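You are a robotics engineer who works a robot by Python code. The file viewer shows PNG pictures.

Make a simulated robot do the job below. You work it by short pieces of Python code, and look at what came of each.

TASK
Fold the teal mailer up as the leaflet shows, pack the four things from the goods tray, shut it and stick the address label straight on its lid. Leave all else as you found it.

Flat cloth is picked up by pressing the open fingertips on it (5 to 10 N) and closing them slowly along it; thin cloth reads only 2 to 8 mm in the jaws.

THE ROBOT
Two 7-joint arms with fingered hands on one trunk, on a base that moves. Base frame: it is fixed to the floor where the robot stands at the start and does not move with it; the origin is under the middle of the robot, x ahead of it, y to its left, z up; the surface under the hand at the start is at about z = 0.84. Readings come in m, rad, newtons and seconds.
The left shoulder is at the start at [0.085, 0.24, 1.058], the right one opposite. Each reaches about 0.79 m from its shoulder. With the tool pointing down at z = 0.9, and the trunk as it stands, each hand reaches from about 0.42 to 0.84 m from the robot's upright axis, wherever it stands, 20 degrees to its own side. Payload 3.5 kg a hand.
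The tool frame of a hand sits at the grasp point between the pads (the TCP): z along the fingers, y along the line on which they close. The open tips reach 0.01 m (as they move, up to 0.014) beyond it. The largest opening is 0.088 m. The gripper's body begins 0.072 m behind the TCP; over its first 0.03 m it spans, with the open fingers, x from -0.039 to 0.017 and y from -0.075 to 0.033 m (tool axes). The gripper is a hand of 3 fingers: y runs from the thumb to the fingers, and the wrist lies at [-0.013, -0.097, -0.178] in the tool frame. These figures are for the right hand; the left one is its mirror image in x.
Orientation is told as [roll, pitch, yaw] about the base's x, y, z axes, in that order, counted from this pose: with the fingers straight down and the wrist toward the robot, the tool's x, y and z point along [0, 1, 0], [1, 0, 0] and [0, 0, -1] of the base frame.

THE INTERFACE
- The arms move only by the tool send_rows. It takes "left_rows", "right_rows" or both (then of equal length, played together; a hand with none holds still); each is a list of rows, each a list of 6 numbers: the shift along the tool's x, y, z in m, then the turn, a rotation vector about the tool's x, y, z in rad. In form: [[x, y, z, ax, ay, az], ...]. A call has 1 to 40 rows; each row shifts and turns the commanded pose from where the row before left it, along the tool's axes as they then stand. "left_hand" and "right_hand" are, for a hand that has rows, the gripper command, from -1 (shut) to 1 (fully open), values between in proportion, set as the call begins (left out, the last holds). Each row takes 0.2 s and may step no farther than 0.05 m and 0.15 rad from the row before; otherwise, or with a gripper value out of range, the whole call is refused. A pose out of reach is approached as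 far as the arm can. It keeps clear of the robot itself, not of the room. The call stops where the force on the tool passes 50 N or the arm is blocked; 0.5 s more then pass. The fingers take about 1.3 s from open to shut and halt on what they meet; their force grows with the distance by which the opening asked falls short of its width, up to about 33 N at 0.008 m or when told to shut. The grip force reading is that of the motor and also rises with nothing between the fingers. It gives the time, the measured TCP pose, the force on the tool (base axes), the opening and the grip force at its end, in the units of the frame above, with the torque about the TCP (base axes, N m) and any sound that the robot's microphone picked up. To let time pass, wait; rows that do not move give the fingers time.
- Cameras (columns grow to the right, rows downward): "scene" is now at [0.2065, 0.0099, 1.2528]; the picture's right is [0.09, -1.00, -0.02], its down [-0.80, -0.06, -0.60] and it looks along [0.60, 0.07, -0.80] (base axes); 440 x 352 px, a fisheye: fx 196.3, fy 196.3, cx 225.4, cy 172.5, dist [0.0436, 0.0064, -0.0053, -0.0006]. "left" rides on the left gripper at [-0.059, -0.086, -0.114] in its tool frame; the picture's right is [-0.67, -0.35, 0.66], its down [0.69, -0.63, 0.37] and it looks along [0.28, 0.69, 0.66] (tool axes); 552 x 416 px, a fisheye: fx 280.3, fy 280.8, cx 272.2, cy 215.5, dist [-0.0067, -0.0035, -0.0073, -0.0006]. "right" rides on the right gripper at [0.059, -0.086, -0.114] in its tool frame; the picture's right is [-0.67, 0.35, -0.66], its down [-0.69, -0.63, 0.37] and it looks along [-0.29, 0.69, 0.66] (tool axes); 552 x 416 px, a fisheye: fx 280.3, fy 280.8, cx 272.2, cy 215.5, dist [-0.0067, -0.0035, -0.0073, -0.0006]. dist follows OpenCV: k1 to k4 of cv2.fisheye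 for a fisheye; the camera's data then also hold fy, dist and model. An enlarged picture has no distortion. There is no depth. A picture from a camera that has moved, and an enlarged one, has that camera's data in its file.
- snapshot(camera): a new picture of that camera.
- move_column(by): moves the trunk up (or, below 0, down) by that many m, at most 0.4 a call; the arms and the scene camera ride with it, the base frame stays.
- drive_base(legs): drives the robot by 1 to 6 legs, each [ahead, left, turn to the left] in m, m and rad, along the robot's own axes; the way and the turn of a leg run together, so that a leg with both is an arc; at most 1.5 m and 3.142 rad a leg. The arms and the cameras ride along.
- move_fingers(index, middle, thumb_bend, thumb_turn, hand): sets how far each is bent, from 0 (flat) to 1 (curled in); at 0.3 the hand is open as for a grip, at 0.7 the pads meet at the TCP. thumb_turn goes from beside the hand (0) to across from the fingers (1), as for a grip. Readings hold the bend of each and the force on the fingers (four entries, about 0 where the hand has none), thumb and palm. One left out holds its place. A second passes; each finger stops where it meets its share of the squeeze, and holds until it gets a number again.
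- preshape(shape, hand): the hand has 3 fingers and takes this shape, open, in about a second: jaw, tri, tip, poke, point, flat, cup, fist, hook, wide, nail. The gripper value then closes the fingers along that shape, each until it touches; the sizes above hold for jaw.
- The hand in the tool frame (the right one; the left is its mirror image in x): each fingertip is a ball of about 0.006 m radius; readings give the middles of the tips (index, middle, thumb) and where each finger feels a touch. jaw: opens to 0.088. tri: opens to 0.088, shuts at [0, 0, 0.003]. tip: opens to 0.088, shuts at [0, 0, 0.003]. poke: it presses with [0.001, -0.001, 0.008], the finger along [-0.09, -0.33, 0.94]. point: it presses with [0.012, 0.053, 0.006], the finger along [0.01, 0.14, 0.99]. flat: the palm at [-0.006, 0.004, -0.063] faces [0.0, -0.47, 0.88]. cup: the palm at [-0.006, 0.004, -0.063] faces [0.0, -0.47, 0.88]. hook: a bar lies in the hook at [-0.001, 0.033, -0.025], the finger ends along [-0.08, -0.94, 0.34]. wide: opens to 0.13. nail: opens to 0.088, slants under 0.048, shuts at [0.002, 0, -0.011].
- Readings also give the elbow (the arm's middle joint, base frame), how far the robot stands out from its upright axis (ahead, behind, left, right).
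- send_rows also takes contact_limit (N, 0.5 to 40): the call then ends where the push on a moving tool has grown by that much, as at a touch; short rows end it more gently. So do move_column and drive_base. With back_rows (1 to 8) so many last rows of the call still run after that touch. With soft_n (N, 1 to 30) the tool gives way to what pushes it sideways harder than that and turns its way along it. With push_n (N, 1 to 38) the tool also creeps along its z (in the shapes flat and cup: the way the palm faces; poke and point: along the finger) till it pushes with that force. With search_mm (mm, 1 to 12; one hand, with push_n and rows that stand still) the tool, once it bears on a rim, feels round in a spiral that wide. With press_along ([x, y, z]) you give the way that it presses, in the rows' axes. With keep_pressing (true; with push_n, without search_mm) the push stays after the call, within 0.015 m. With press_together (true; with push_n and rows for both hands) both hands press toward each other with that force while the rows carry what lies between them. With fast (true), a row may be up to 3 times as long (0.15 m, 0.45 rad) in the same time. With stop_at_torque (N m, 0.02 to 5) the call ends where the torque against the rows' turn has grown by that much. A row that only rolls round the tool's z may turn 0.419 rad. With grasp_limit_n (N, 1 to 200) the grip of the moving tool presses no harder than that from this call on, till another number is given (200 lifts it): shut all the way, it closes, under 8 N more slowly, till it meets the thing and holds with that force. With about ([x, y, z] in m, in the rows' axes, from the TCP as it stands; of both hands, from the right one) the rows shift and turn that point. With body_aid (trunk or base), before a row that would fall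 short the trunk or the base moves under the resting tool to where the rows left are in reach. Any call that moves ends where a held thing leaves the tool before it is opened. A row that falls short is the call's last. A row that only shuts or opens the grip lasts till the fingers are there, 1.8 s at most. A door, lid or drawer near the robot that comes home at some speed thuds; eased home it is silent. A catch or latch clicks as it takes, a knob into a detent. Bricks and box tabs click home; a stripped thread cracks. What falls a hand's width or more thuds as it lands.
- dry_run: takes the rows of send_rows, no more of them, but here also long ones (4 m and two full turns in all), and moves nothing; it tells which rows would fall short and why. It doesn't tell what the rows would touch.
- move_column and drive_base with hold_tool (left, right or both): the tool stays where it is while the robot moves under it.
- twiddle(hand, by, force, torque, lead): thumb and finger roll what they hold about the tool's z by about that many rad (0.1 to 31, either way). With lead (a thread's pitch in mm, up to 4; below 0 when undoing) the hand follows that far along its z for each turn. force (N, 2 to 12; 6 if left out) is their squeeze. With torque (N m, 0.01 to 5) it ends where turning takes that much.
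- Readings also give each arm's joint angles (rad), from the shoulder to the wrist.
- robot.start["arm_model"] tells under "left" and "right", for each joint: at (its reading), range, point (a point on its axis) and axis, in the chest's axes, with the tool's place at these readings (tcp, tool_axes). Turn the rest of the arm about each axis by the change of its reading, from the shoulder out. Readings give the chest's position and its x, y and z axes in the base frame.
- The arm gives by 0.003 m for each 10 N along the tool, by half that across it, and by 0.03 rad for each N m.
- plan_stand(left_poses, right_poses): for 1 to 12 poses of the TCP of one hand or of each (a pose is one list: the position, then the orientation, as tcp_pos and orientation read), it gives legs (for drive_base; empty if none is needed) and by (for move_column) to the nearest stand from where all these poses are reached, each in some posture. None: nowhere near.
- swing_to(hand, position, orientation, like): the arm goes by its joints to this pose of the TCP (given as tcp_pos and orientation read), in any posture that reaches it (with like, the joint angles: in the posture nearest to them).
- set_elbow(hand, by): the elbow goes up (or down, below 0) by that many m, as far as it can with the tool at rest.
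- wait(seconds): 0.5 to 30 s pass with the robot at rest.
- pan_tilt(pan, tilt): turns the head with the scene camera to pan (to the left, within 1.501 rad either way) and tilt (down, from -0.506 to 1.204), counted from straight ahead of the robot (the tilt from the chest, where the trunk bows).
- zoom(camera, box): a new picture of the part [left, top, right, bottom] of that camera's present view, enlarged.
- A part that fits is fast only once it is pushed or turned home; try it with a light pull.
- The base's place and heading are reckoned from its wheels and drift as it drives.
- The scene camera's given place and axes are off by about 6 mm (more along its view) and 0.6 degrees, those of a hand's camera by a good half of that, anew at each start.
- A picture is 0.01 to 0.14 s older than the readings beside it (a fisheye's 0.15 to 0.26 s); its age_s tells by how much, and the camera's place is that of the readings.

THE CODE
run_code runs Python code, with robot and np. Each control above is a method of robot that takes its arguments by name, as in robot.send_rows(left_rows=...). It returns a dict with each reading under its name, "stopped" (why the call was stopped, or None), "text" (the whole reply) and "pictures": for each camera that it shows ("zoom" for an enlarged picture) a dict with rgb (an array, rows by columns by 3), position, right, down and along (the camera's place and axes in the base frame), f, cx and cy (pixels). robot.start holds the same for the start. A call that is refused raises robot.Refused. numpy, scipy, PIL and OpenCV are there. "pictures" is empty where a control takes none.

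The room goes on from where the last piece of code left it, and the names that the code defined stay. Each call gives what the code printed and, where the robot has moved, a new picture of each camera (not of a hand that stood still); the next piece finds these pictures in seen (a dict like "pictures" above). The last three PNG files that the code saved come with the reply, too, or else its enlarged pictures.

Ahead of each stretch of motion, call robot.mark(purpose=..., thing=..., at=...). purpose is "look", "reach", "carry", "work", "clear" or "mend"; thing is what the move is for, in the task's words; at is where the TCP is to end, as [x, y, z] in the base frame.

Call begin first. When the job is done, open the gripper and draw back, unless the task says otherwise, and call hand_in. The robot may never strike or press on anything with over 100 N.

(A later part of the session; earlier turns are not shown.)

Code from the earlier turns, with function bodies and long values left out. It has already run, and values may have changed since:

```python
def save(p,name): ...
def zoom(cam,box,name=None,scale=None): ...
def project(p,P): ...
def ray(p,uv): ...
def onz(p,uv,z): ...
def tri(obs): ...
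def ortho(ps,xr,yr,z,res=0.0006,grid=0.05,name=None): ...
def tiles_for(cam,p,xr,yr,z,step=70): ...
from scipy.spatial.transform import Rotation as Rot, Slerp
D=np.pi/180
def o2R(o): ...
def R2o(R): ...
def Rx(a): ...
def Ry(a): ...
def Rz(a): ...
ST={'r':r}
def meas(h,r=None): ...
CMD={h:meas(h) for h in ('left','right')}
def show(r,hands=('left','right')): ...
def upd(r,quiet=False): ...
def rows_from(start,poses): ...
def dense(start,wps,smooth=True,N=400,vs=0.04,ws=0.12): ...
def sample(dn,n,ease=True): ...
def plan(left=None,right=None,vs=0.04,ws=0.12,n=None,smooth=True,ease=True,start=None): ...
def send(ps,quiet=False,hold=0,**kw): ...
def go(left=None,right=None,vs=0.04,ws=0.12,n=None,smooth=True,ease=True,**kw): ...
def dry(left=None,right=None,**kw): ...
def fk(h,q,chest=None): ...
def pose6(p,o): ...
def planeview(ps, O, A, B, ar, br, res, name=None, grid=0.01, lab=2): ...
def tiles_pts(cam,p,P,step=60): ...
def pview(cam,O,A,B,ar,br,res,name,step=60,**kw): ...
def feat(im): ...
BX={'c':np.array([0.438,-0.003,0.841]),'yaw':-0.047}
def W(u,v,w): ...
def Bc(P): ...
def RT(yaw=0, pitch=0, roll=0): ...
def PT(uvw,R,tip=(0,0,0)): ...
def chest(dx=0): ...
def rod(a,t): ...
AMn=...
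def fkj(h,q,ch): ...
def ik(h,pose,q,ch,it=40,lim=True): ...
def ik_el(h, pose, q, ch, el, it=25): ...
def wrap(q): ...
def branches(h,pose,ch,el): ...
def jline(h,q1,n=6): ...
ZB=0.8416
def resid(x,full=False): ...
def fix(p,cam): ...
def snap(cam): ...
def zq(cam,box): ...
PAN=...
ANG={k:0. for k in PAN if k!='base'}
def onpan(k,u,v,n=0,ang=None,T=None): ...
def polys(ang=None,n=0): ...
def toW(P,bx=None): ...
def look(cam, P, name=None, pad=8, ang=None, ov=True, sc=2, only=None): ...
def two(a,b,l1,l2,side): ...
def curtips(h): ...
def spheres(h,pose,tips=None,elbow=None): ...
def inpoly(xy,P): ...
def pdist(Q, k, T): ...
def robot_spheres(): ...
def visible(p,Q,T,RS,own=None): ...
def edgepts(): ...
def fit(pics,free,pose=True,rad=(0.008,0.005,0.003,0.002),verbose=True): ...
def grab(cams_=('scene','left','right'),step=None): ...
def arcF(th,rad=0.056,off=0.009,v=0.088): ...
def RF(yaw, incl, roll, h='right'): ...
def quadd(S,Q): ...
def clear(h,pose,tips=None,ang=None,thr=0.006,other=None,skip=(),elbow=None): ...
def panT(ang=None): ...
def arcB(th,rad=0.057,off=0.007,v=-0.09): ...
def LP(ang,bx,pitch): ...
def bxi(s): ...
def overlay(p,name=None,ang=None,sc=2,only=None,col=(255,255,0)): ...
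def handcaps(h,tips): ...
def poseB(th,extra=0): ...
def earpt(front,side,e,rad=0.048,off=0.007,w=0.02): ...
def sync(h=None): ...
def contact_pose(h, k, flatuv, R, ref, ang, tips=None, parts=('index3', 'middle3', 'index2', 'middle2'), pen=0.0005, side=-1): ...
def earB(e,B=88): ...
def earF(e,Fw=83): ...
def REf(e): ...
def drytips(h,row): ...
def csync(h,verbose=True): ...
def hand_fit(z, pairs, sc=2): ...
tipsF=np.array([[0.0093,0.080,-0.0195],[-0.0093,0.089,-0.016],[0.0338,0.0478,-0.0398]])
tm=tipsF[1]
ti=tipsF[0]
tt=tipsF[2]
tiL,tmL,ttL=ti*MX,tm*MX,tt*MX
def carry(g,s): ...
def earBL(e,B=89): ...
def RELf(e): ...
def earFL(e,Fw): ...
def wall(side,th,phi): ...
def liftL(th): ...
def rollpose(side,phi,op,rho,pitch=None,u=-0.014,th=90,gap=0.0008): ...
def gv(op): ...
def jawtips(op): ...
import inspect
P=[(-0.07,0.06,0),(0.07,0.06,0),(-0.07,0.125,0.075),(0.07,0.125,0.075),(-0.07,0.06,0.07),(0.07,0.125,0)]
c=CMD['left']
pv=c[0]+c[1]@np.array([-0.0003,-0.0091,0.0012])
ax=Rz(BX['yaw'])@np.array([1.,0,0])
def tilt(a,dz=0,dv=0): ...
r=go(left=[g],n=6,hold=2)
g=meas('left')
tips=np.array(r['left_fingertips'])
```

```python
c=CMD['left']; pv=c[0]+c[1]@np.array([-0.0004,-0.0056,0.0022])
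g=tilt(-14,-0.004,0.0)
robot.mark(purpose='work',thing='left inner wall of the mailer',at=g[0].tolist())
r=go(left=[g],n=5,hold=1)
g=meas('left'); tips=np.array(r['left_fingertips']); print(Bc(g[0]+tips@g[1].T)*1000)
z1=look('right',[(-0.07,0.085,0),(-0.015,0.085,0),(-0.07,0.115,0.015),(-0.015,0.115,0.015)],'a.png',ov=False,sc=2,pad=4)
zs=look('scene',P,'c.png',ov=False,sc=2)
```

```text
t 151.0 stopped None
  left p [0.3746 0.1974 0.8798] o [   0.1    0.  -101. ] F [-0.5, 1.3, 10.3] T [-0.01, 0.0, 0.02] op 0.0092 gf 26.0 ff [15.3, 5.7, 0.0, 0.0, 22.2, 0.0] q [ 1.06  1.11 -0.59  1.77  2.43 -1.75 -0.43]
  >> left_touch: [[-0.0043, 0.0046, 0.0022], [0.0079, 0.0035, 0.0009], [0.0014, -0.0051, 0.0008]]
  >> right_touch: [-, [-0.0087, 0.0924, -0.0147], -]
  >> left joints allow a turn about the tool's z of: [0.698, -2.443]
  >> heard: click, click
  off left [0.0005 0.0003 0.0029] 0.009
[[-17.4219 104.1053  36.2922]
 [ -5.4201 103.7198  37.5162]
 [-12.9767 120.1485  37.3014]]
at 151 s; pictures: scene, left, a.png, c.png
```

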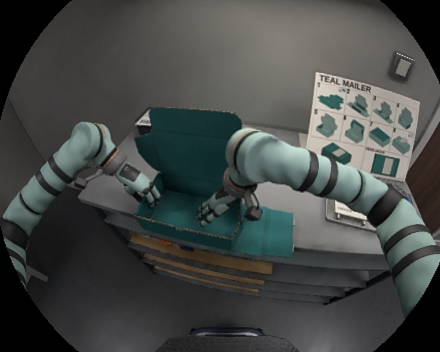

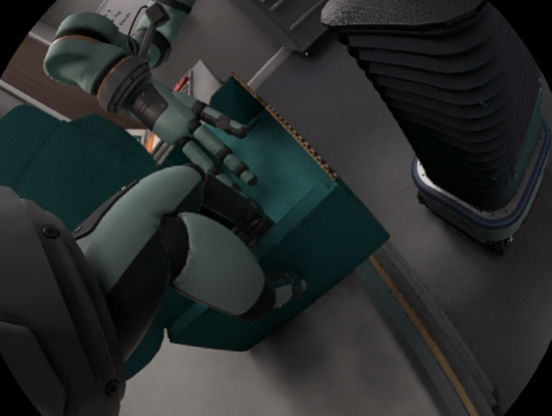

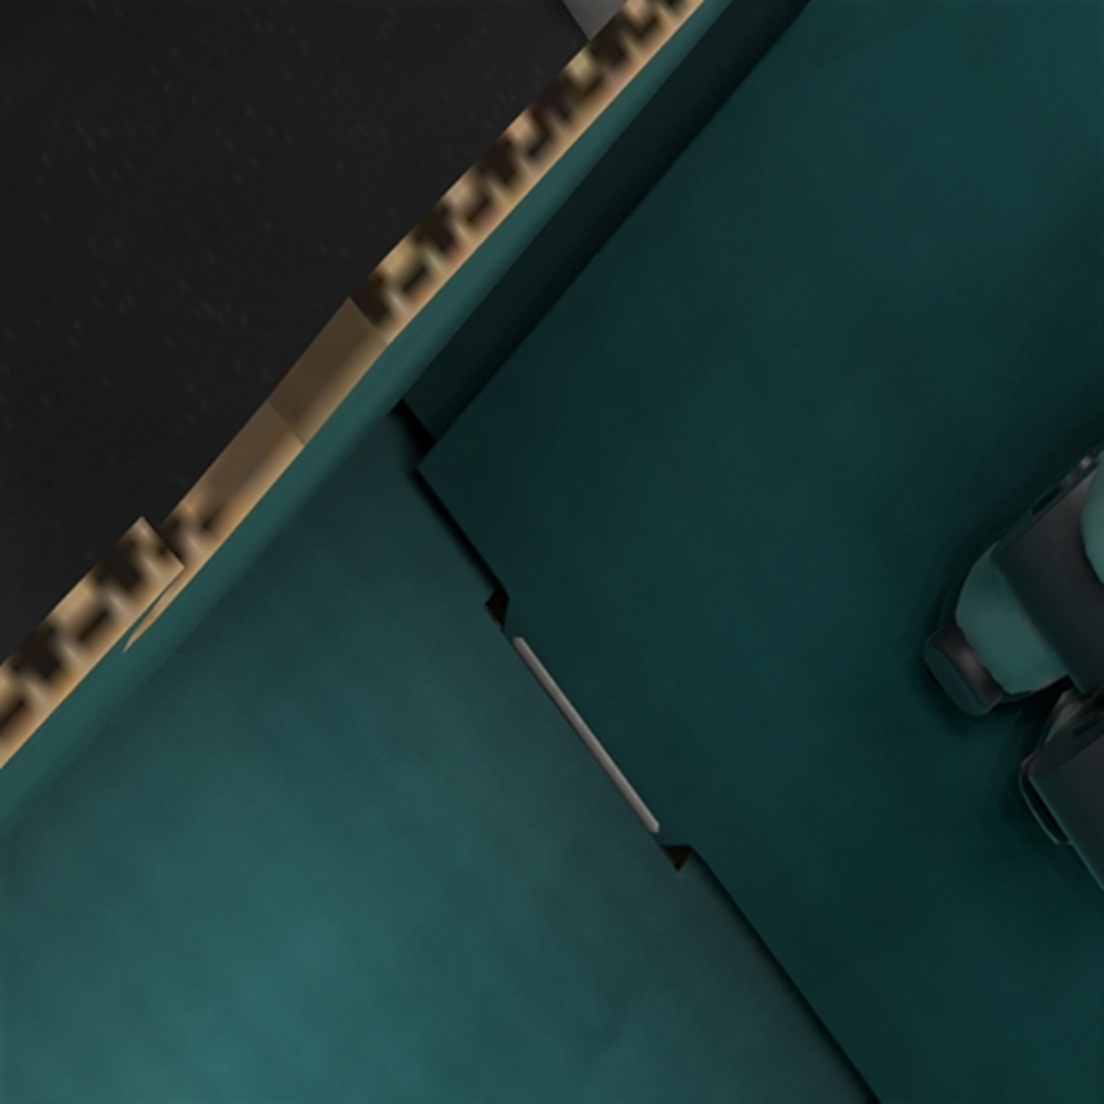

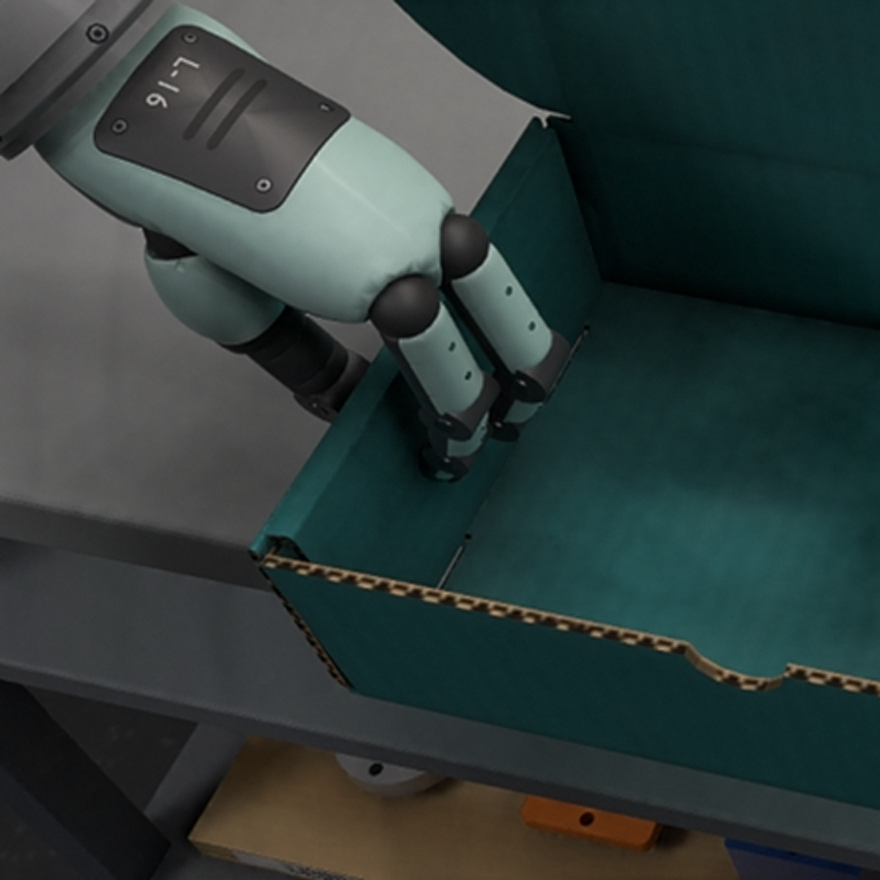

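```python
print({k:PAN[k] for k in ['eFR','oR','sR','iR','F','lid','dR','tuck']})
ANG.update(wall('L',90,180))
pics=grab()
fit(pics,['F','B','lid','eFR','eBR','oR','oL'])
PR=[(-0.07,-0.09,0),(0.07,-0.09,0.07),(-0.07,-0.26,0),(0.07,-0.26,0),(-0.07,-0.09,0.07)]
zs=look('scene',PR,'a.png',ov=True,sc=2)
p=snap('right'); overlay(p,'b.png',None,2,None)
```

```text
{'eFR': ('F', (0, -111), (0, -1), [(-70, -111), (-70, -169.5), (-73.5, -173), (-114.5, -173), (-128, -148), (-130.5, -111)]), 'oR': ('base', (0, -113.8), (0, -1), [(-68.3, -113.8), (-68.3, -180), (68.3, -180), (68.3, -113.8)]), 'sR': ('oR', (0, -180), (0, -1), [(-64, -180), (-63.7, -186), (63.7, -186), (64, -180)]), 'iR': ('sR', (0, -186), (0, -1), [(-63.7, -186), (-61.3, -250), (-48, -250), (-46, -253), (-24, -253), (-22, -250), (22, -250), (24, -253), (46, -253), (48, -250), (61.3, -250), (63.7, -186)]), 'F': ('base', (-67, 0), (-1, 0), [(-67, -111), (-132, -111), (-132, -11), (-124, -7), (-121.5, 0), (-124, 7), (-132, 11), (-132, 111), (-67, 111)]), 'lid': ('B', (132, 0), (1, 0), [(132, -103), (262.5, -103), (262.5, 103), (132, 103)]), 'dR': ('lid', (0, -103), (0, -1), [(134, -103), (135, -110), (140, -120), (147.5, -130), (159, -140), (173, -150), (190, -159), (236, -159), (256, -103)]), 'tuck': ('lid', (262, 0), (1, 0), [(262, -98), (302, -98), (310, -96), (316, -92), (320, -86), (322, -78), (322, 78), (320, 86), (316, 92), (310, 96), (302, 98), (262, 98)])}
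fit c [0.366  0.0848 0.8416] yaw -11.76 {'F': (np.float64(88.8), 224), 'B': (np.float64(84.9), 35), 'lid': (np.float64(4.9), 0), 'eFR': (np.float64(75.2), 97), 'eBR': (np.float64(85.7), 32), 'oR': (np.float64(-0.3), 33), 'oL': (np.float64(90.2), 39)} n 850 inl 0.79
at 151 s; pictures: a.png, b.png
```

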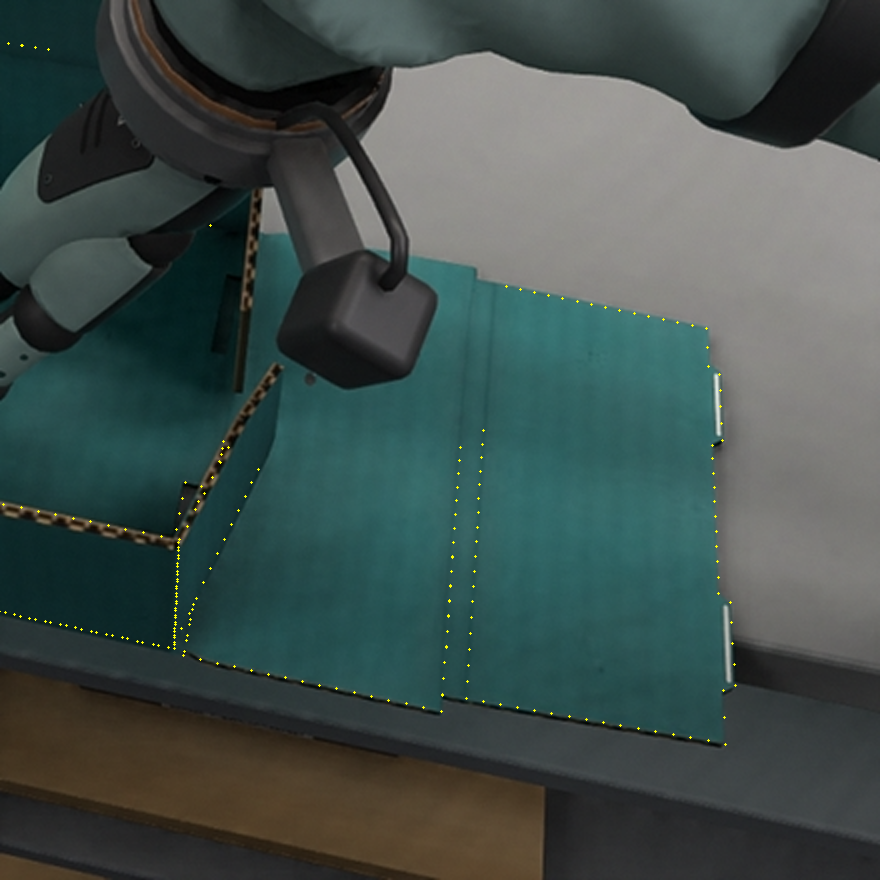

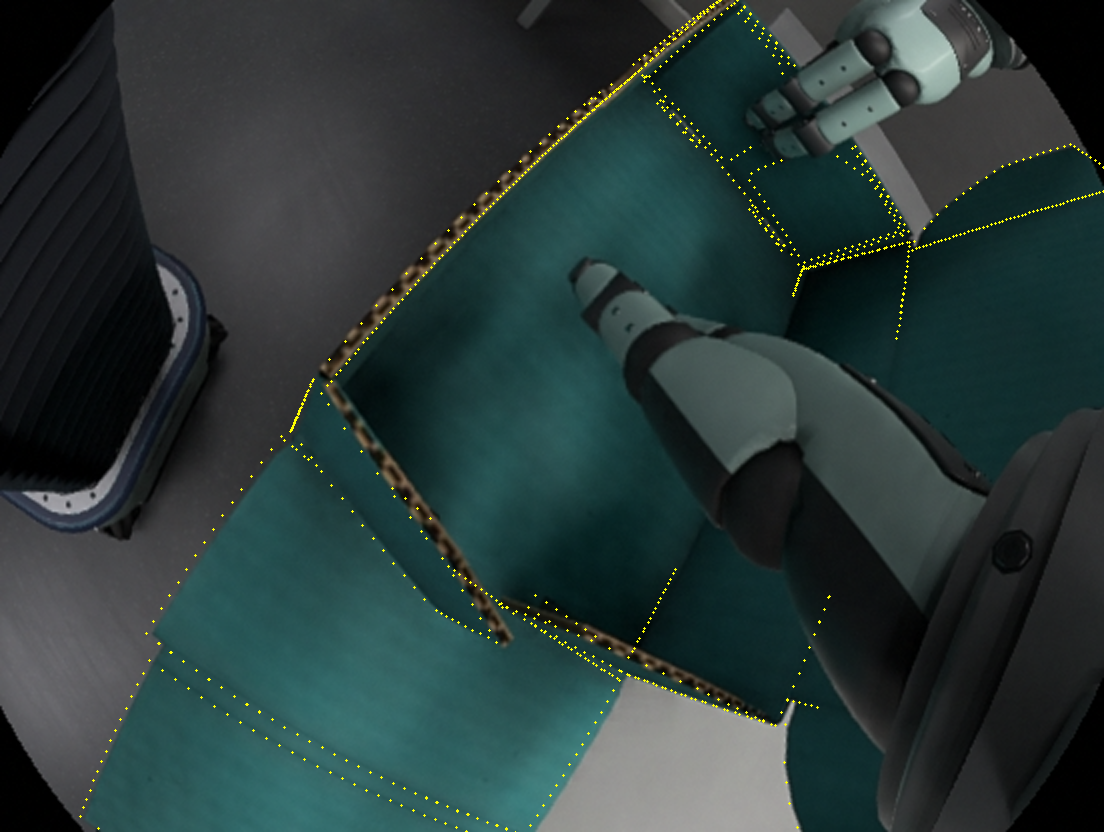

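```python
ANG.update({'B':88.3,'lid':0.8})
print(ti,tm,tt,tiL,tmL,ttL)
def liftR(th):
    phi=np.interp(th,[0,20,90],[0,16,22]); R=RF(np.interp(th,[0,90],[80,86]),np.interp(th,[0,90],[22,35]),0,'right')
    return contact_pose('right','iR',(np.interp(th,[0,35,88],[-51,-50,-14]),-(186+np.interp(th,[0,40],[51,47]))),R,tm,wall('R',th,phi),tipsF,parts=('middle3','middle2','index3','index2'))
RH=RF(-86,52,0,'left'); holdL=PT((0.012,0.012,0.006),RH,tmL); upL=PT((0.008,0.025,0.075),RH,tmL)
print('hold',holdL[0],clear('left',holdL,tipsF)); print('up',upL[0],clear('left',upL,tipsF,other=spheres('right',meas('right'),tipsF)))
R0=RF(80,22,0,'right')
for nm,uvw in (('a',(-0.03,-0.2,0.07)),('b',(-0.051,-0.272,0.02)),('c',(-0.051,-0.272,-0.014)),('d',(-0.051,-0.237,-0.014))):
    g=PT(uvw,R0,tm); print(nm,g[0],clear('right',g,tipsF))
for th in (5,15,30,50,70,87):
    g=liftR(th); print(th,g[0],Bc(g[0]+g[1]@tm)*1000,clear('right',g,tipsF,ang=wall('R',th,np.interp(th,[0,20,90],[0,16,22])),other=spheres('left',holdL,tipsF)))
```

```text
[ 0.0093  0.08   -0.0195] [-0.0093  0.089  -0.016 ] [ 0.0338  0.0478 -0.0398] [-0.0093  0.08   -0.0195] [ 0.0093  0.089  -0.016 ] [-0.0338  0.0478 -0.0398]
hold [0.3828 0.1824 0.869 ] middle3/base -0, middle3/table 2
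up [0.3815 0.196  0.938 ] 
a [ 0.255  -0.182   0.8862] 
b [ 0.2198 -0.2482  0.8362] 
c [ 0.2198 -0.2482  0.8022] 
d [ 0.2269 -0.214   0.8022] middle2/iR -5, middle3/iR -4, index2/iR 2, index3/iR 3
5 [ 0.2272 -0.2154  0.8164] [ -50.8571 -237.8656   -0.9194] middle2/iR -1, middle3/iR -0, index2/iR 3, index3/iR 3
15 [ 0.2294 -0.2105  0.8519] [ -50.5714 -231.7635   32.392 ] middle2/iR -1, middle3/iR -0, index2/iR 2, index3/iR 3
30 [ 0.2347 -0.194   0.8894] [ -50.1429 -213.3973   66.5076] middle3/iR -1, middle2/iR 1, index2/iR 2, index3/iR 3
50 [ 0.2527 -0.1676  0.9237] [ -39.8113 -182.6388   96.3468] middle3/iR -1, index2/iR 4, index3/iR 4
70 [ 0.2757 -0.1337  0.9461] [ -26.2264 -143.7344  114.2509] middle3/iR -1
87 [ 0.2959 -0.1016  0.9535] [ -14.6792 -107.4961  117.7489] middle3/iR -1
at 151 s; pictures: none, as the robot has not moved
```

```python
csync('right'); csync('left')
cR=CMD['right']
wayR=[(cR[0]+[0,0,0.03],cR[1]),PT((-0.005,-0.06,0.088),RF(84,42,0),tm),PT((-0.025,-0.16,0.088),RF(82,32,0),tm),PT((-0.048,-0.262,0.035),R0,tm),PT((-0.051,-0.272,0.005),R0,tm)]
under=[PT((-0.051,-0.270,-0.014),R0,tm),PT((-0.051,-0.243,-0.014),R0,tm)]
lifts=[liftR(t) for t in (5,15,30,50,70,87)]
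dry(right=wayR+under+lifts)
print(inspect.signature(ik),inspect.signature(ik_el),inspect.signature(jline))
for g in under+lifts[:2]:
    w=g[0]+g[1]@np.array([-0.013,-0.097,-0.178]); print(w,np.linalg.norm(w-[-0.025,-0.24,1.058]))
```

```text
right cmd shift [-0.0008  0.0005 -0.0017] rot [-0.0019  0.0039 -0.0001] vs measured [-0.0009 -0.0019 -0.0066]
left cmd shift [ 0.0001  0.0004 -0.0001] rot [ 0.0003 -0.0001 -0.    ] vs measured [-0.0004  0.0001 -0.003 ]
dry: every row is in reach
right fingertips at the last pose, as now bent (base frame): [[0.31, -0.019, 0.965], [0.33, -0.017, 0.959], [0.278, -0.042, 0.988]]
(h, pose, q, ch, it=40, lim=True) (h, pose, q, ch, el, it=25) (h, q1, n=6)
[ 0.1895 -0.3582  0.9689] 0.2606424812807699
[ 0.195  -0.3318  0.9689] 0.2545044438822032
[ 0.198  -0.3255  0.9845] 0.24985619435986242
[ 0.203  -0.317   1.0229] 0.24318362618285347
at 151 s; pictures: scene
```

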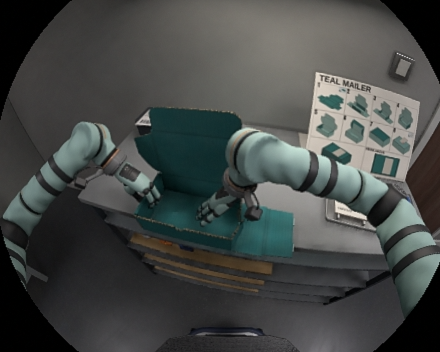

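```python
AM=robot.start['arm_model']['right']
print(AMn['right']['rg'].T)
def track(h,poses,dx=0,q=None):
    q=np.array(ST['r'][h+'_joint angles']) if q is None else q; ch=chest(dx); out=[]
    for g in poses:
        q,e=ik(h,g,q,ch); P=fkj(h,q,ch)[2]; print(np.round(g[0],3),np.round(q,2),'err %.4f'%e,'el',np.round(P[3],2),'sh',np.round(P[1],3),'d %.3f'%np.linalg.norm(P[5]-P[1]))
    return q
track('right',wayR+under+lifts)
```

```text
[[-1.1519 -0.4014 -2.5656  0.0349 -2.8623 -2.8623 -3.002 ]
 [ 2.9671  2.5656  2.5656  2.5133  2.8623  2.8623  3.002 ]]
[ 0.342 -0.013  0.884] [ 1.51  0.62 -0.98  1.8   2.02 -1.93  0.77] err 0.0000 el [ 0.28 -0.3   1.02] sh [-0.008 -0.235  1.073] d 0.411
[ 0.312 -0.056  0.935] [ 1.44  0.85 -0.81  2.08  2.08 -1.84  0.8 ] err 0.0000 el [ 0.26 -0.37  1.03] sh [-0.009 -0.236  1.072] d 0.347
[ 0.27  -0.148  0.92 ] [ 0.97  1.21 -0.44  2.39  2.04 -1.59  0.54] err 0.0000 el [ 0.15 -0.48  1.01] sh [-0.014 -0.238  1.065] d 0.270
[ 0.225 -0.239  0.851] [-0.02  1.3   0.2   2.45  1.99 -1.21 -0.13] err 0.0000 el [-0.03 -0.53  0.98] sh [-0.032 -0.241  1.061] d 0.255
[ 0.22  -0.248  0.821] [-0.09  1.23  0.17  2.42  1.94 -1.21 -0.22] err 0.0000 el [-0.04 -0.53  0.96] sh [-0.033 -0.241  1.061] d 0.263
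[ 0.22  -0.246  0.802] [-0.08  1.19  0.1   2.4   1.88 -1.21 -0.25] err 0.0000 el [-0.05 -0.52  0.95] sh [-0.033 -0.241  1.061] d 0.268
[ 0.226 -0.22   0.802] [ 0.04  1.18 -0.02  2.43  1.78 -1.19 -0.13] err 0.0000 el [-0.02 -0.52  0.94] sh [-0.031 -0.241  1.06 ] d 0.260
[ 0.227 -0.215  0.816] [ 0.09  1.22 -0.03  2.45  1.8  -1.21 -0.06] err 0.0000 el [-0.01 -0.52  0.95] sh [-0.03  -0.241  1.06 ] d 0.254
[ 0.229 -0.21   0.852] [ 0.2   1.31 -0.    2.48  1.9  -1.24  0.04] err 0.0000 el [ 0.01 -0.53  0.98] sh [-0.028 -0.241  1.06 ] d 0.246
[ 0.235 -0.194  0.889] [ 0.44  1.4  -0.1   2.5   2.   -1.29  0.2 ] err 0.0000 el [ 0.05 -0.53  1.01] sh [-0.023 -0.24   1.06 ] d 0.241
[ 0.253 -0.168  0.924] [ 0.86  1.39 -0.36  2.45  2.08 -1.39  0.36] err 0.0000 el [ 0.11 -0.51  1.04] sh [-0.016 -0.239  1.063] d 0.255
[ 0.276 -0.134  0.946] [ 1.17  1.25 -0.57  2.34  2.12 -1.53  0.51] err 0.0000 el [ 0.17 -0.48  1.04] sh [-0.011 -0.237  1.067] d 0.282
[ 0.296 -0.102  0.953] [ 1.34  1.11 -0.7   2.23  2.12 -1.62  0.59] err 0.0000 el [ 0.21 -0.44  1.05] sh [-0.009 -0.236  1.07 ] d 0.310
at 151 s; pictures: none, as the robot has not moved
```

```python
cL=CMD['left']
robot.mark(purpose='clear',thing='left wall of the mailer',at=upL[0].tolist())
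ps=plan(left=[(cL[0]+[0,0,0.035],cL[1]),upL],vs=0.025)
ps['left']=[(cL[0]+[0,0,0.002],cL[1])]*2+ps['left']
r=send(ps,left_hand=gv(0.045),grasp_limit_n=200)
r=upd(robot.preshape(shape='flat',hand='left'),quiet=True)
z1=look('right',[(-0.07,0.085,0),(0.07,0.085,0),(-0.07,0.115,0.07),(0.07,0.115,0.07)],'a.png',ov=False,sc=2,pad=4)
```

```text
t 153.3 stopped None
  left p [0.381  0.1962 0.9381] o [ -0.1  23.9 -97.7] F [-0.4, 0.1, -0.8] T [0.0, 0.01, 0.0] op 0.0441 gf 0.1 ff [0.0, 0.1, 0.1, 0.0, 0.0, 0.1] q [ 1.47  1.12 -0.87  1.82  2.42 -2.   -0.  ]
  >> right_touch: [-, [-0.0086, 0.0909, -0.0137], -]
  >> left joints allow a turn about the tool's z of: [0.524, -2.793]
  >> heard: click, click
at 154 s; pictures: scene, left, a.png
```

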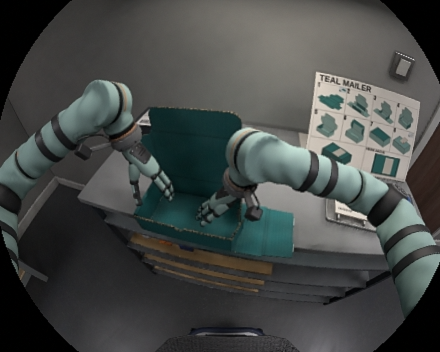

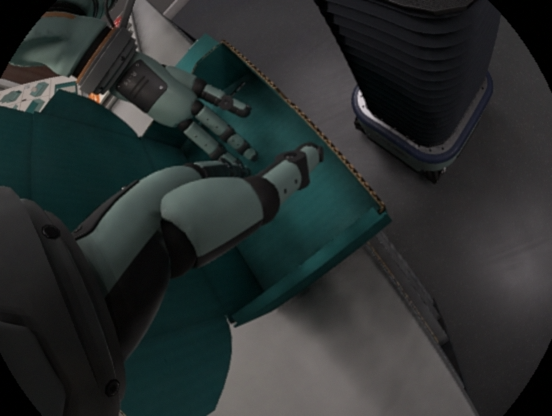

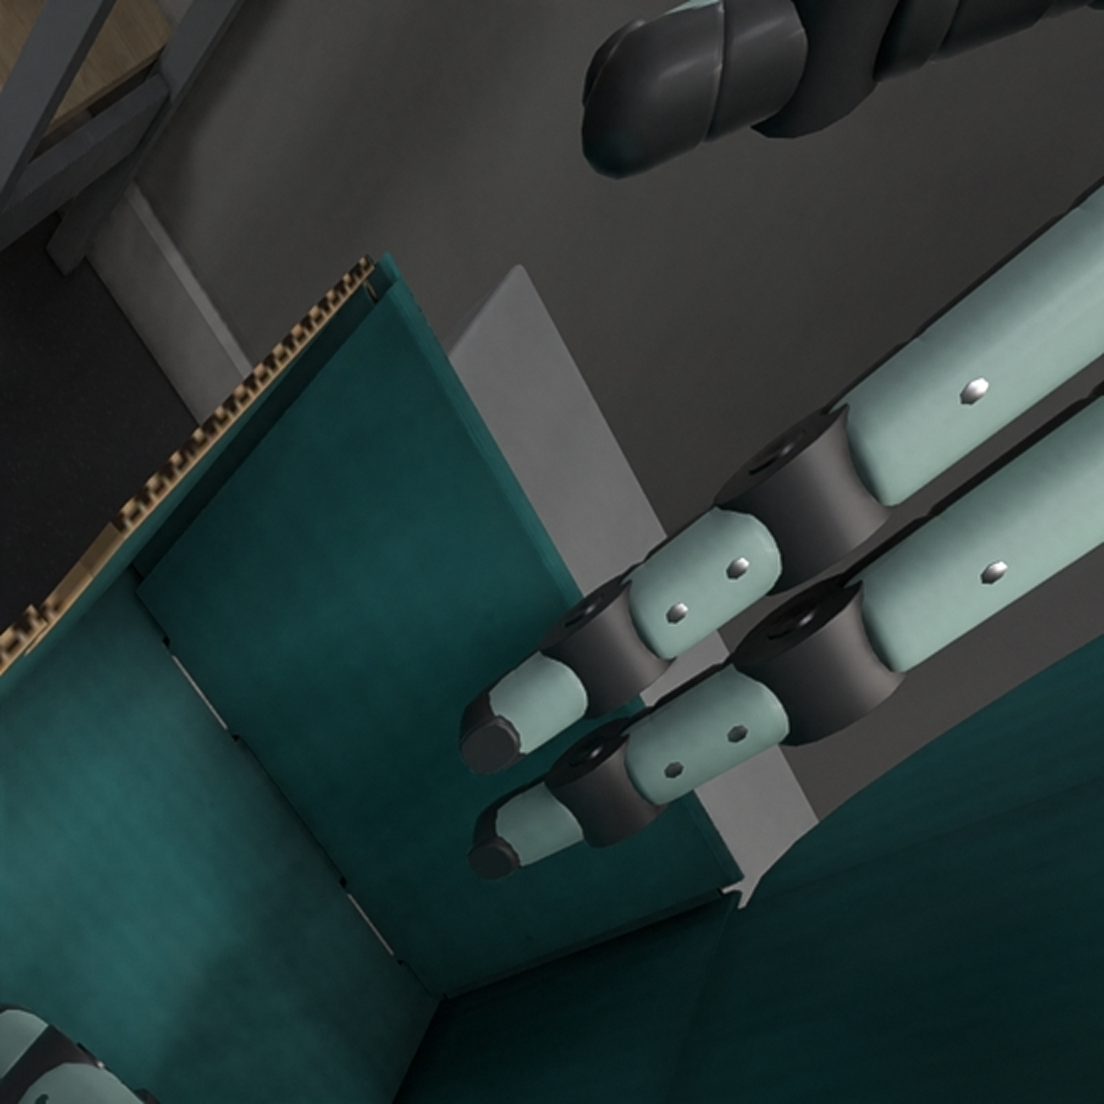

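```python
sync('left'); csync('right',False)
cR=CMD['right']; wayR[0]=(cR[0]+[0,0,0.03],cR[1])
for g in plan(right=wayR)['right'][::2]: 
    s=clear('right',g,tipsF,thr=0.008)
    if s: print(Bc(g[0]+g[1]@tm)*1000,s)
hL=PT((0.012,0.012,0.0075),RH,tmL)
robot.mark(purpose='reach',thing='right side wall of the mailer (left hand holds the base)',at=wayR[-1][0].tolist())
ps=plan(left=[PT((0.011,0.015,0.04),RH,tmL),hL],right=wayR,vs=0.035)
print(len(ps['left']))
r=send(ps)
robot.mark(purpose='work',thing='hold the mailer base down',at=holdL[0].tolist())
r=go(left=[PT((0.012,0.012,0.004),RH,tmL)],n=2,hold=2,push_n=18,keep_pressing=True,press_along=(RH.T@[0,0,-1]).tolist())
pics=grab(); fit(pics,['F','eFR','eBR','oR','oL'])
zs=look('scene',PR,'a.png',ov=True,sc=2)
```

```text
[ 11.9744 -13.7644  14.059 ] middle3/base 8
12
t 157.8 stopped None
  left p [0.3823 0.1837 0.8694] o [  0.1  23.9 -97.7] F [0.0, -0.9, 0.5] T [-0.01, 0.0, 0.01] op 0.0806 gf 0.1 ff [0.1, 0.2, 0.0, 0.0, 0.0, 0.0] q [ 1.32  1.03 -0.87  1.84  2.21 -1.91 -0.04]
  right p [ 0.2225 -0.2491  0.8204] o [ 0.2 -6.2 68.1] F [-0.3, 0.3, -0.4] T [-0.01, 0.01, -0.01] op 0.0 gf 0.1 ff [0.0, 0.1, 0.1, 0.0, 0.1, 0.1] q [-0.06  1.04  0.24  2.44  1.97 -1.46 -0.13]
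  >> left joints allow a turn about the tool's z of: [0.873, -2.094]
  >> right joints allow a turn about the tool's z of: [0.175, -3.316]
  off right [ 0.0027 -0.0009 -0.0008] 0.004
t 159.1 stopped None
  left p [0.3832 0.182  0.8612] o [  0.4  22.1 -97.5] F [-0.2, 3.3, 12.0] T [-1.11, 0.04, -0.02] op 0.0806 gf 0.1 ff [0.0, 12.3, 0.0, 0.0, 0.1, 0.0] q [ 1.28  1.03 -0.84  1.83  2.18 -1.87 -0.08]
  >> left_touch: [-, [0.0087, 0.0953, -0.0187], -]
  >> left joints allow a turn about the tool's z of: [1.047, -2.094]
  off left [-0.0001 -0.0001  0.0032] 0.033
fit c [0.3628 0.0712 0.8416] yaw -11.89 {'F': (np.float64(88.2), 211), 'eFR': (np.float64(82.5), 132), 'eBR': (np.float64(90.9), 95), 'oR': (np.float64(0.1), 37), 'oL': (np.float64(76.9), 25)} n 948 inl 0.73
at 159 s; pictures: scene, right, left, a.png
```

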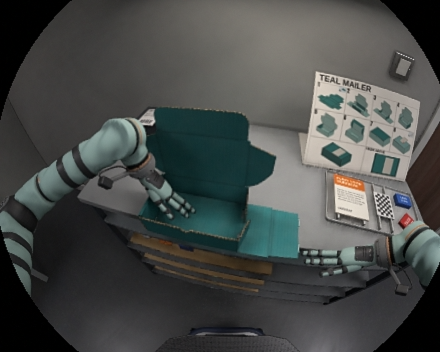

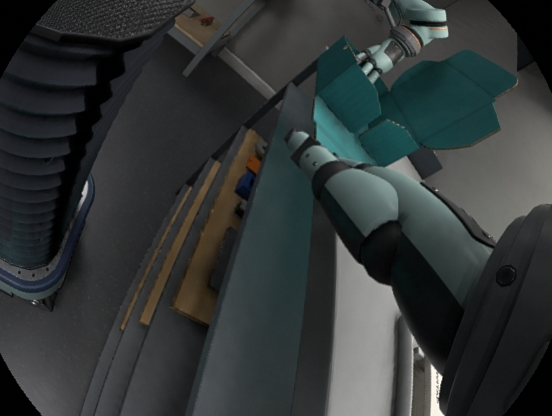

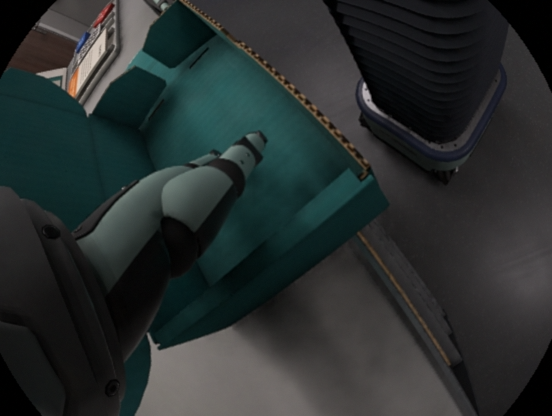

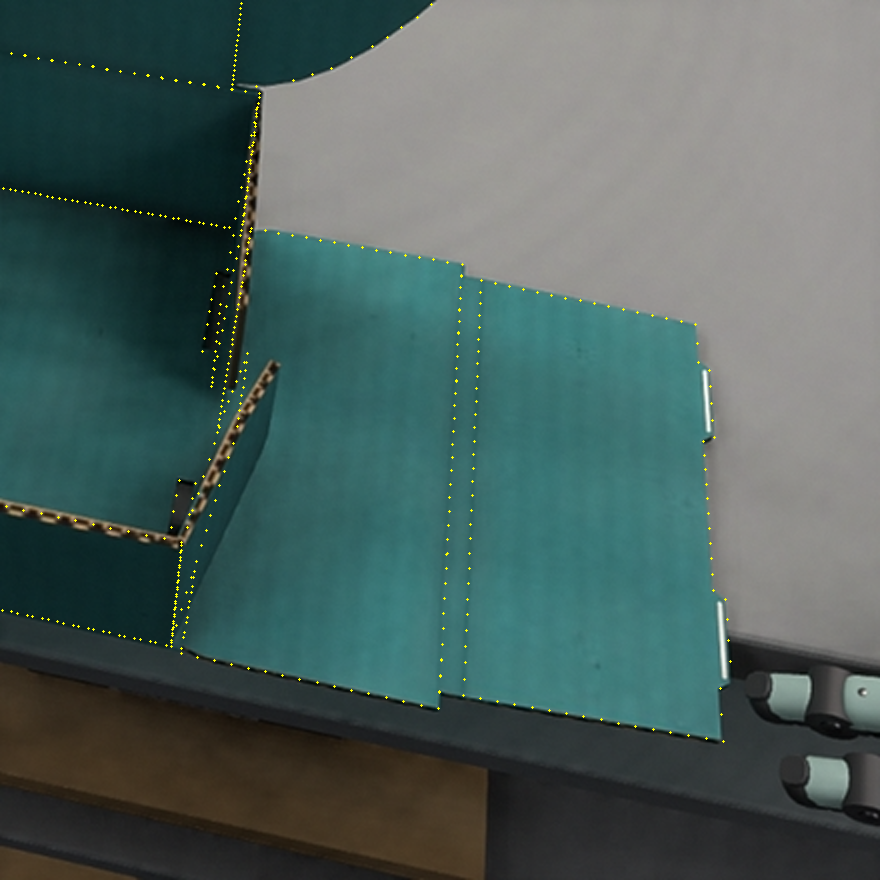

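```python
P=[(-0.07,0.04,0),(0.07,0.04,0),(-0.07,0.135,0.075),(0.07,0.135,0.075),(-0.07,0.04,0.07),(0.07,0.135,0)]
zs=look('scene',P,'a.png',ov=False,sc=2)
zl=look('left',P,'b.png',ov=False,sc=2)
print(r['text'])
```

```text
t: 159.1
left_tcp_pos: [0.3832, 0.182, 0.8612]
left_orientation: [0.007, 0.386, -1.702]
left_force: [-0.2, 3.3, 12.0]
left_mean force: [0.26, 4.29, 12.42]
left_still pressing with: 18
left_ft_torque: [-1.11, 0.04, -0.02]
left_opening: 0.0806
left_grip_force: 0.1
left_shape: flat
left_bend: [0.0, 0.0, 0.7, 0.0]
left_finger forces: [0.0, 12.3, 0.0, 0.0, 0.1, 0.0]
left_fingertips: [[-0.0085, 0.081, -0.0207], [0.0089, 0.0929, -0.0205], [-0.0345, 0.0471, -0.0385]]
left_touch: [-, [0.0087, 0.0953, -0.0187], -]
left_joint angles: [1.276, 1.026, -0.843, 1.831, 2.182, -1.874, -0.08]
left_elbow: [0.2205, 0.4241, 1.0193]
right_tcp_pos: [0.2204, -0.2487, 0.8211]
right_orientation: [0.003, -0.109, 1.189]
right_force: [0.2, 1.6, -0.7]
right_mean force: [-0.34, -0.06, -0.26]
right_ft_torque: [-0.01, 0.03, 0.04]
right_opening: 0.0
right_grip_force: 0.2
right_shape: flat
right_bend: [0.0, 0.0, 0.32, 0.0]
right_finger forces: [0.0, 0.0, 0.1, 0.0, 0.0, 0.1]
right_fingertips: [[0.009, 0.0809, -0.0208], [-0.009, 0.0893, -0.0157], [0.0339, 0.0477, -0.0402]]
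right_joint angles: [-0.056, 1.044, 0.236, 2.435, 1.967, -1.459, -0.133]
right_elbow: [-0.0495, -0.5058, 0.9135]
left joints allow a turn about the tool's z of: [1.047, -2.094]
trunk travel left (down, up): [-0.151, 0.304]
robot x, y, heading: [-0.1091, -0.0018, 0.003]
stands out: [0.562, 0.238, 0.498, 0.582]
chest position: [-0.0653, 0.0004, 1.0673]
chest axes: [[0.9703, 0.0016, -0.2421], [-0.0017, 1.0, 0.0], [0.2421, 0.0004, 0.9703]]
head pan, tilt: [-0.002, 0.548]
at 159 s; pictures: a.png, b.png
```

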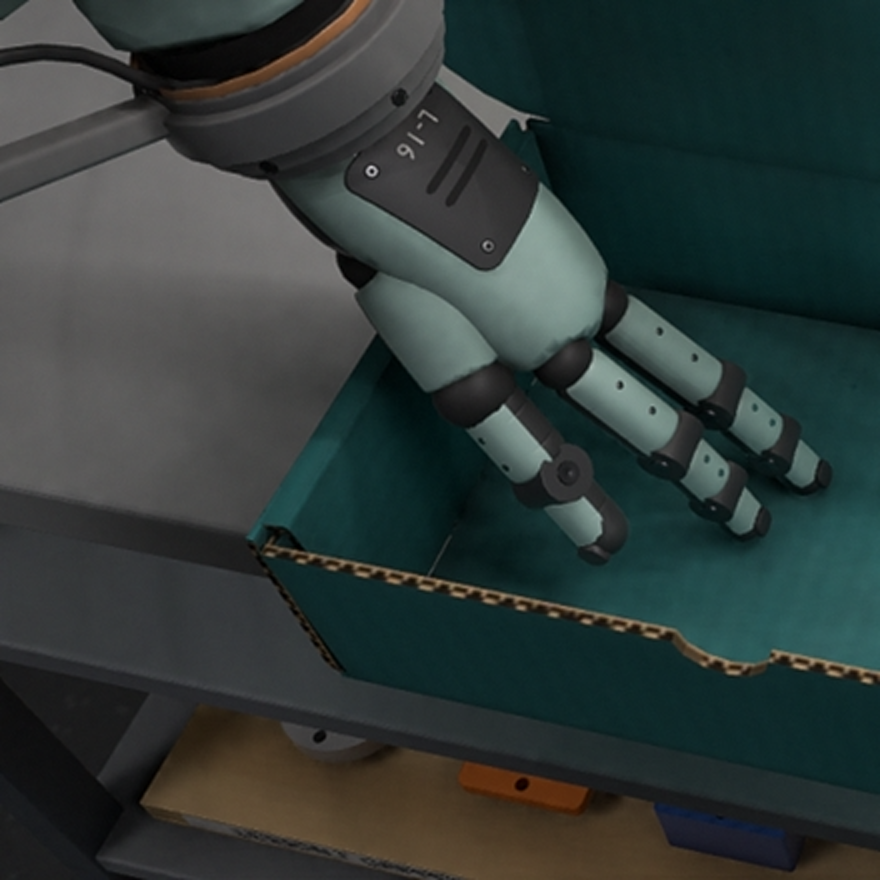

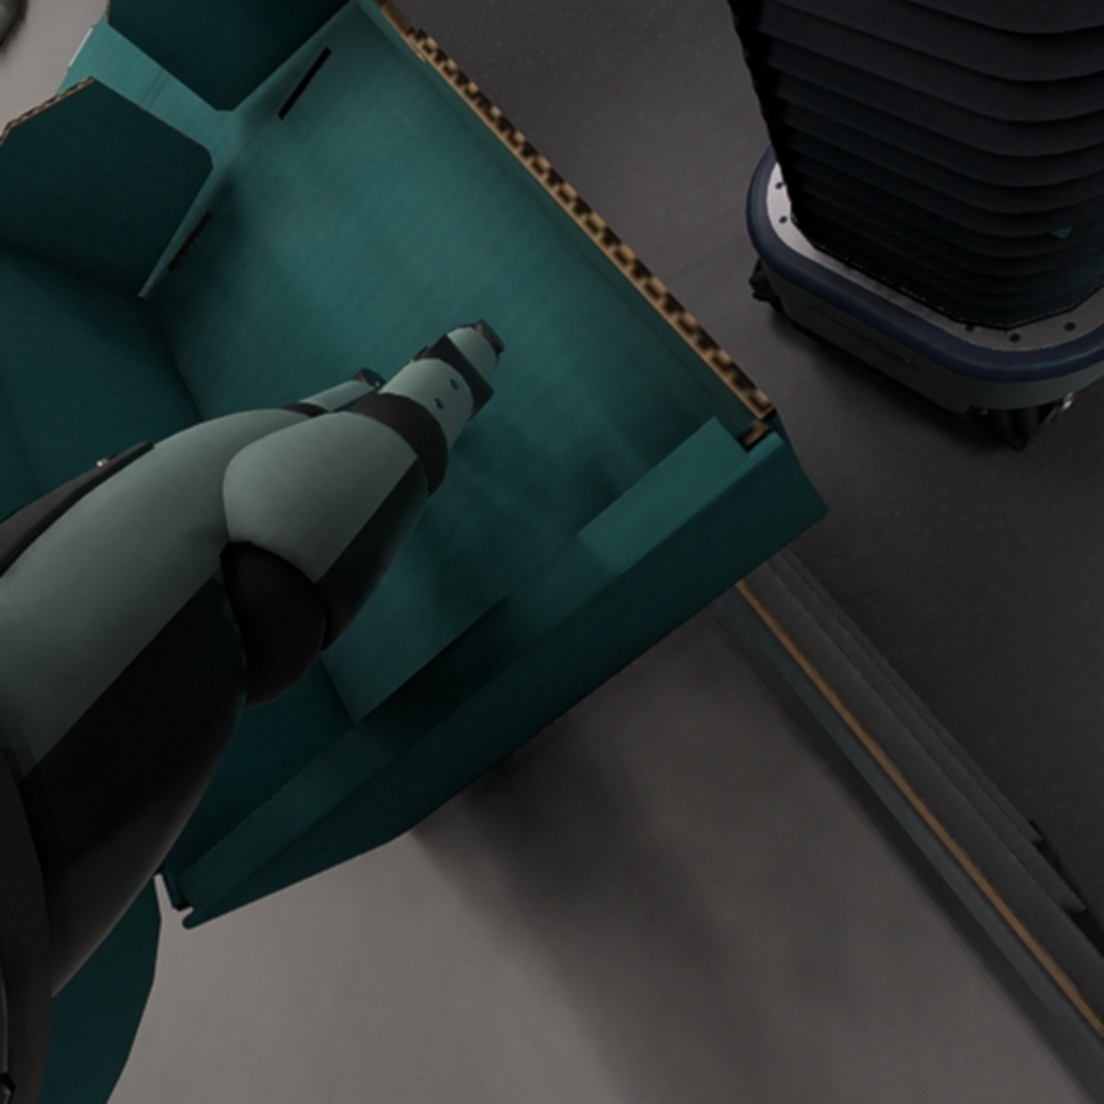

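```python
ANG.update(wall('L',90,180)); ANG.update({'eFR':75,'eBR':86})
pics=grab(); fit(pics,['F','eFR','eBR','oR'],rad=(0.004,0.003,0.002))
sync('right'); csync('right')
g=meas('right'); print(Bc(g[0]+g[1]@tm)*1000, Bc(g[0]+g[1]@ti)*1000)
g=meas('left'); print(Bc(g[0]+np.array(r['left_fingertips'])@g[1].T)*1000)
zr=look('right',PR,'b.png',ov=True,sc=2)
zs=look('scene',PR,'a.png',ov=True,sc=2)
print(Bc(np.array([0.3137+0.1974*-0.15,-0.15,ZB]))*1000)
```

```text
fit c [0.3627 0.0713 0.8416] yaw -11.87 {'F': (np.float64(88.9), 217), 'eFR': (np.float64(74.3), 142), 'eBR': (np.float64(84.5), 89), 'oR': (np.float64(0.1), 37)} n 993 inl 0.79
right cmd shift [-0.0004  0.0006  0.0004] rot [-0.0036 -0.0014  0.0014] vs measured [-0.0004  0.0006  0.0004]
[ -49.186  -258.5851    5.059 ] [ -69.1146 -264.5457    7.6147]
[[ -5.0528  29.3702   8.226 ]
 [ 13.1319  19.7265   3.6734]
 [-32.9803  52.0906  37.3102]]
[ -31.4332 -232.6871    0.    ]
at 159 s; pictures: scene, b.png, a.png
```

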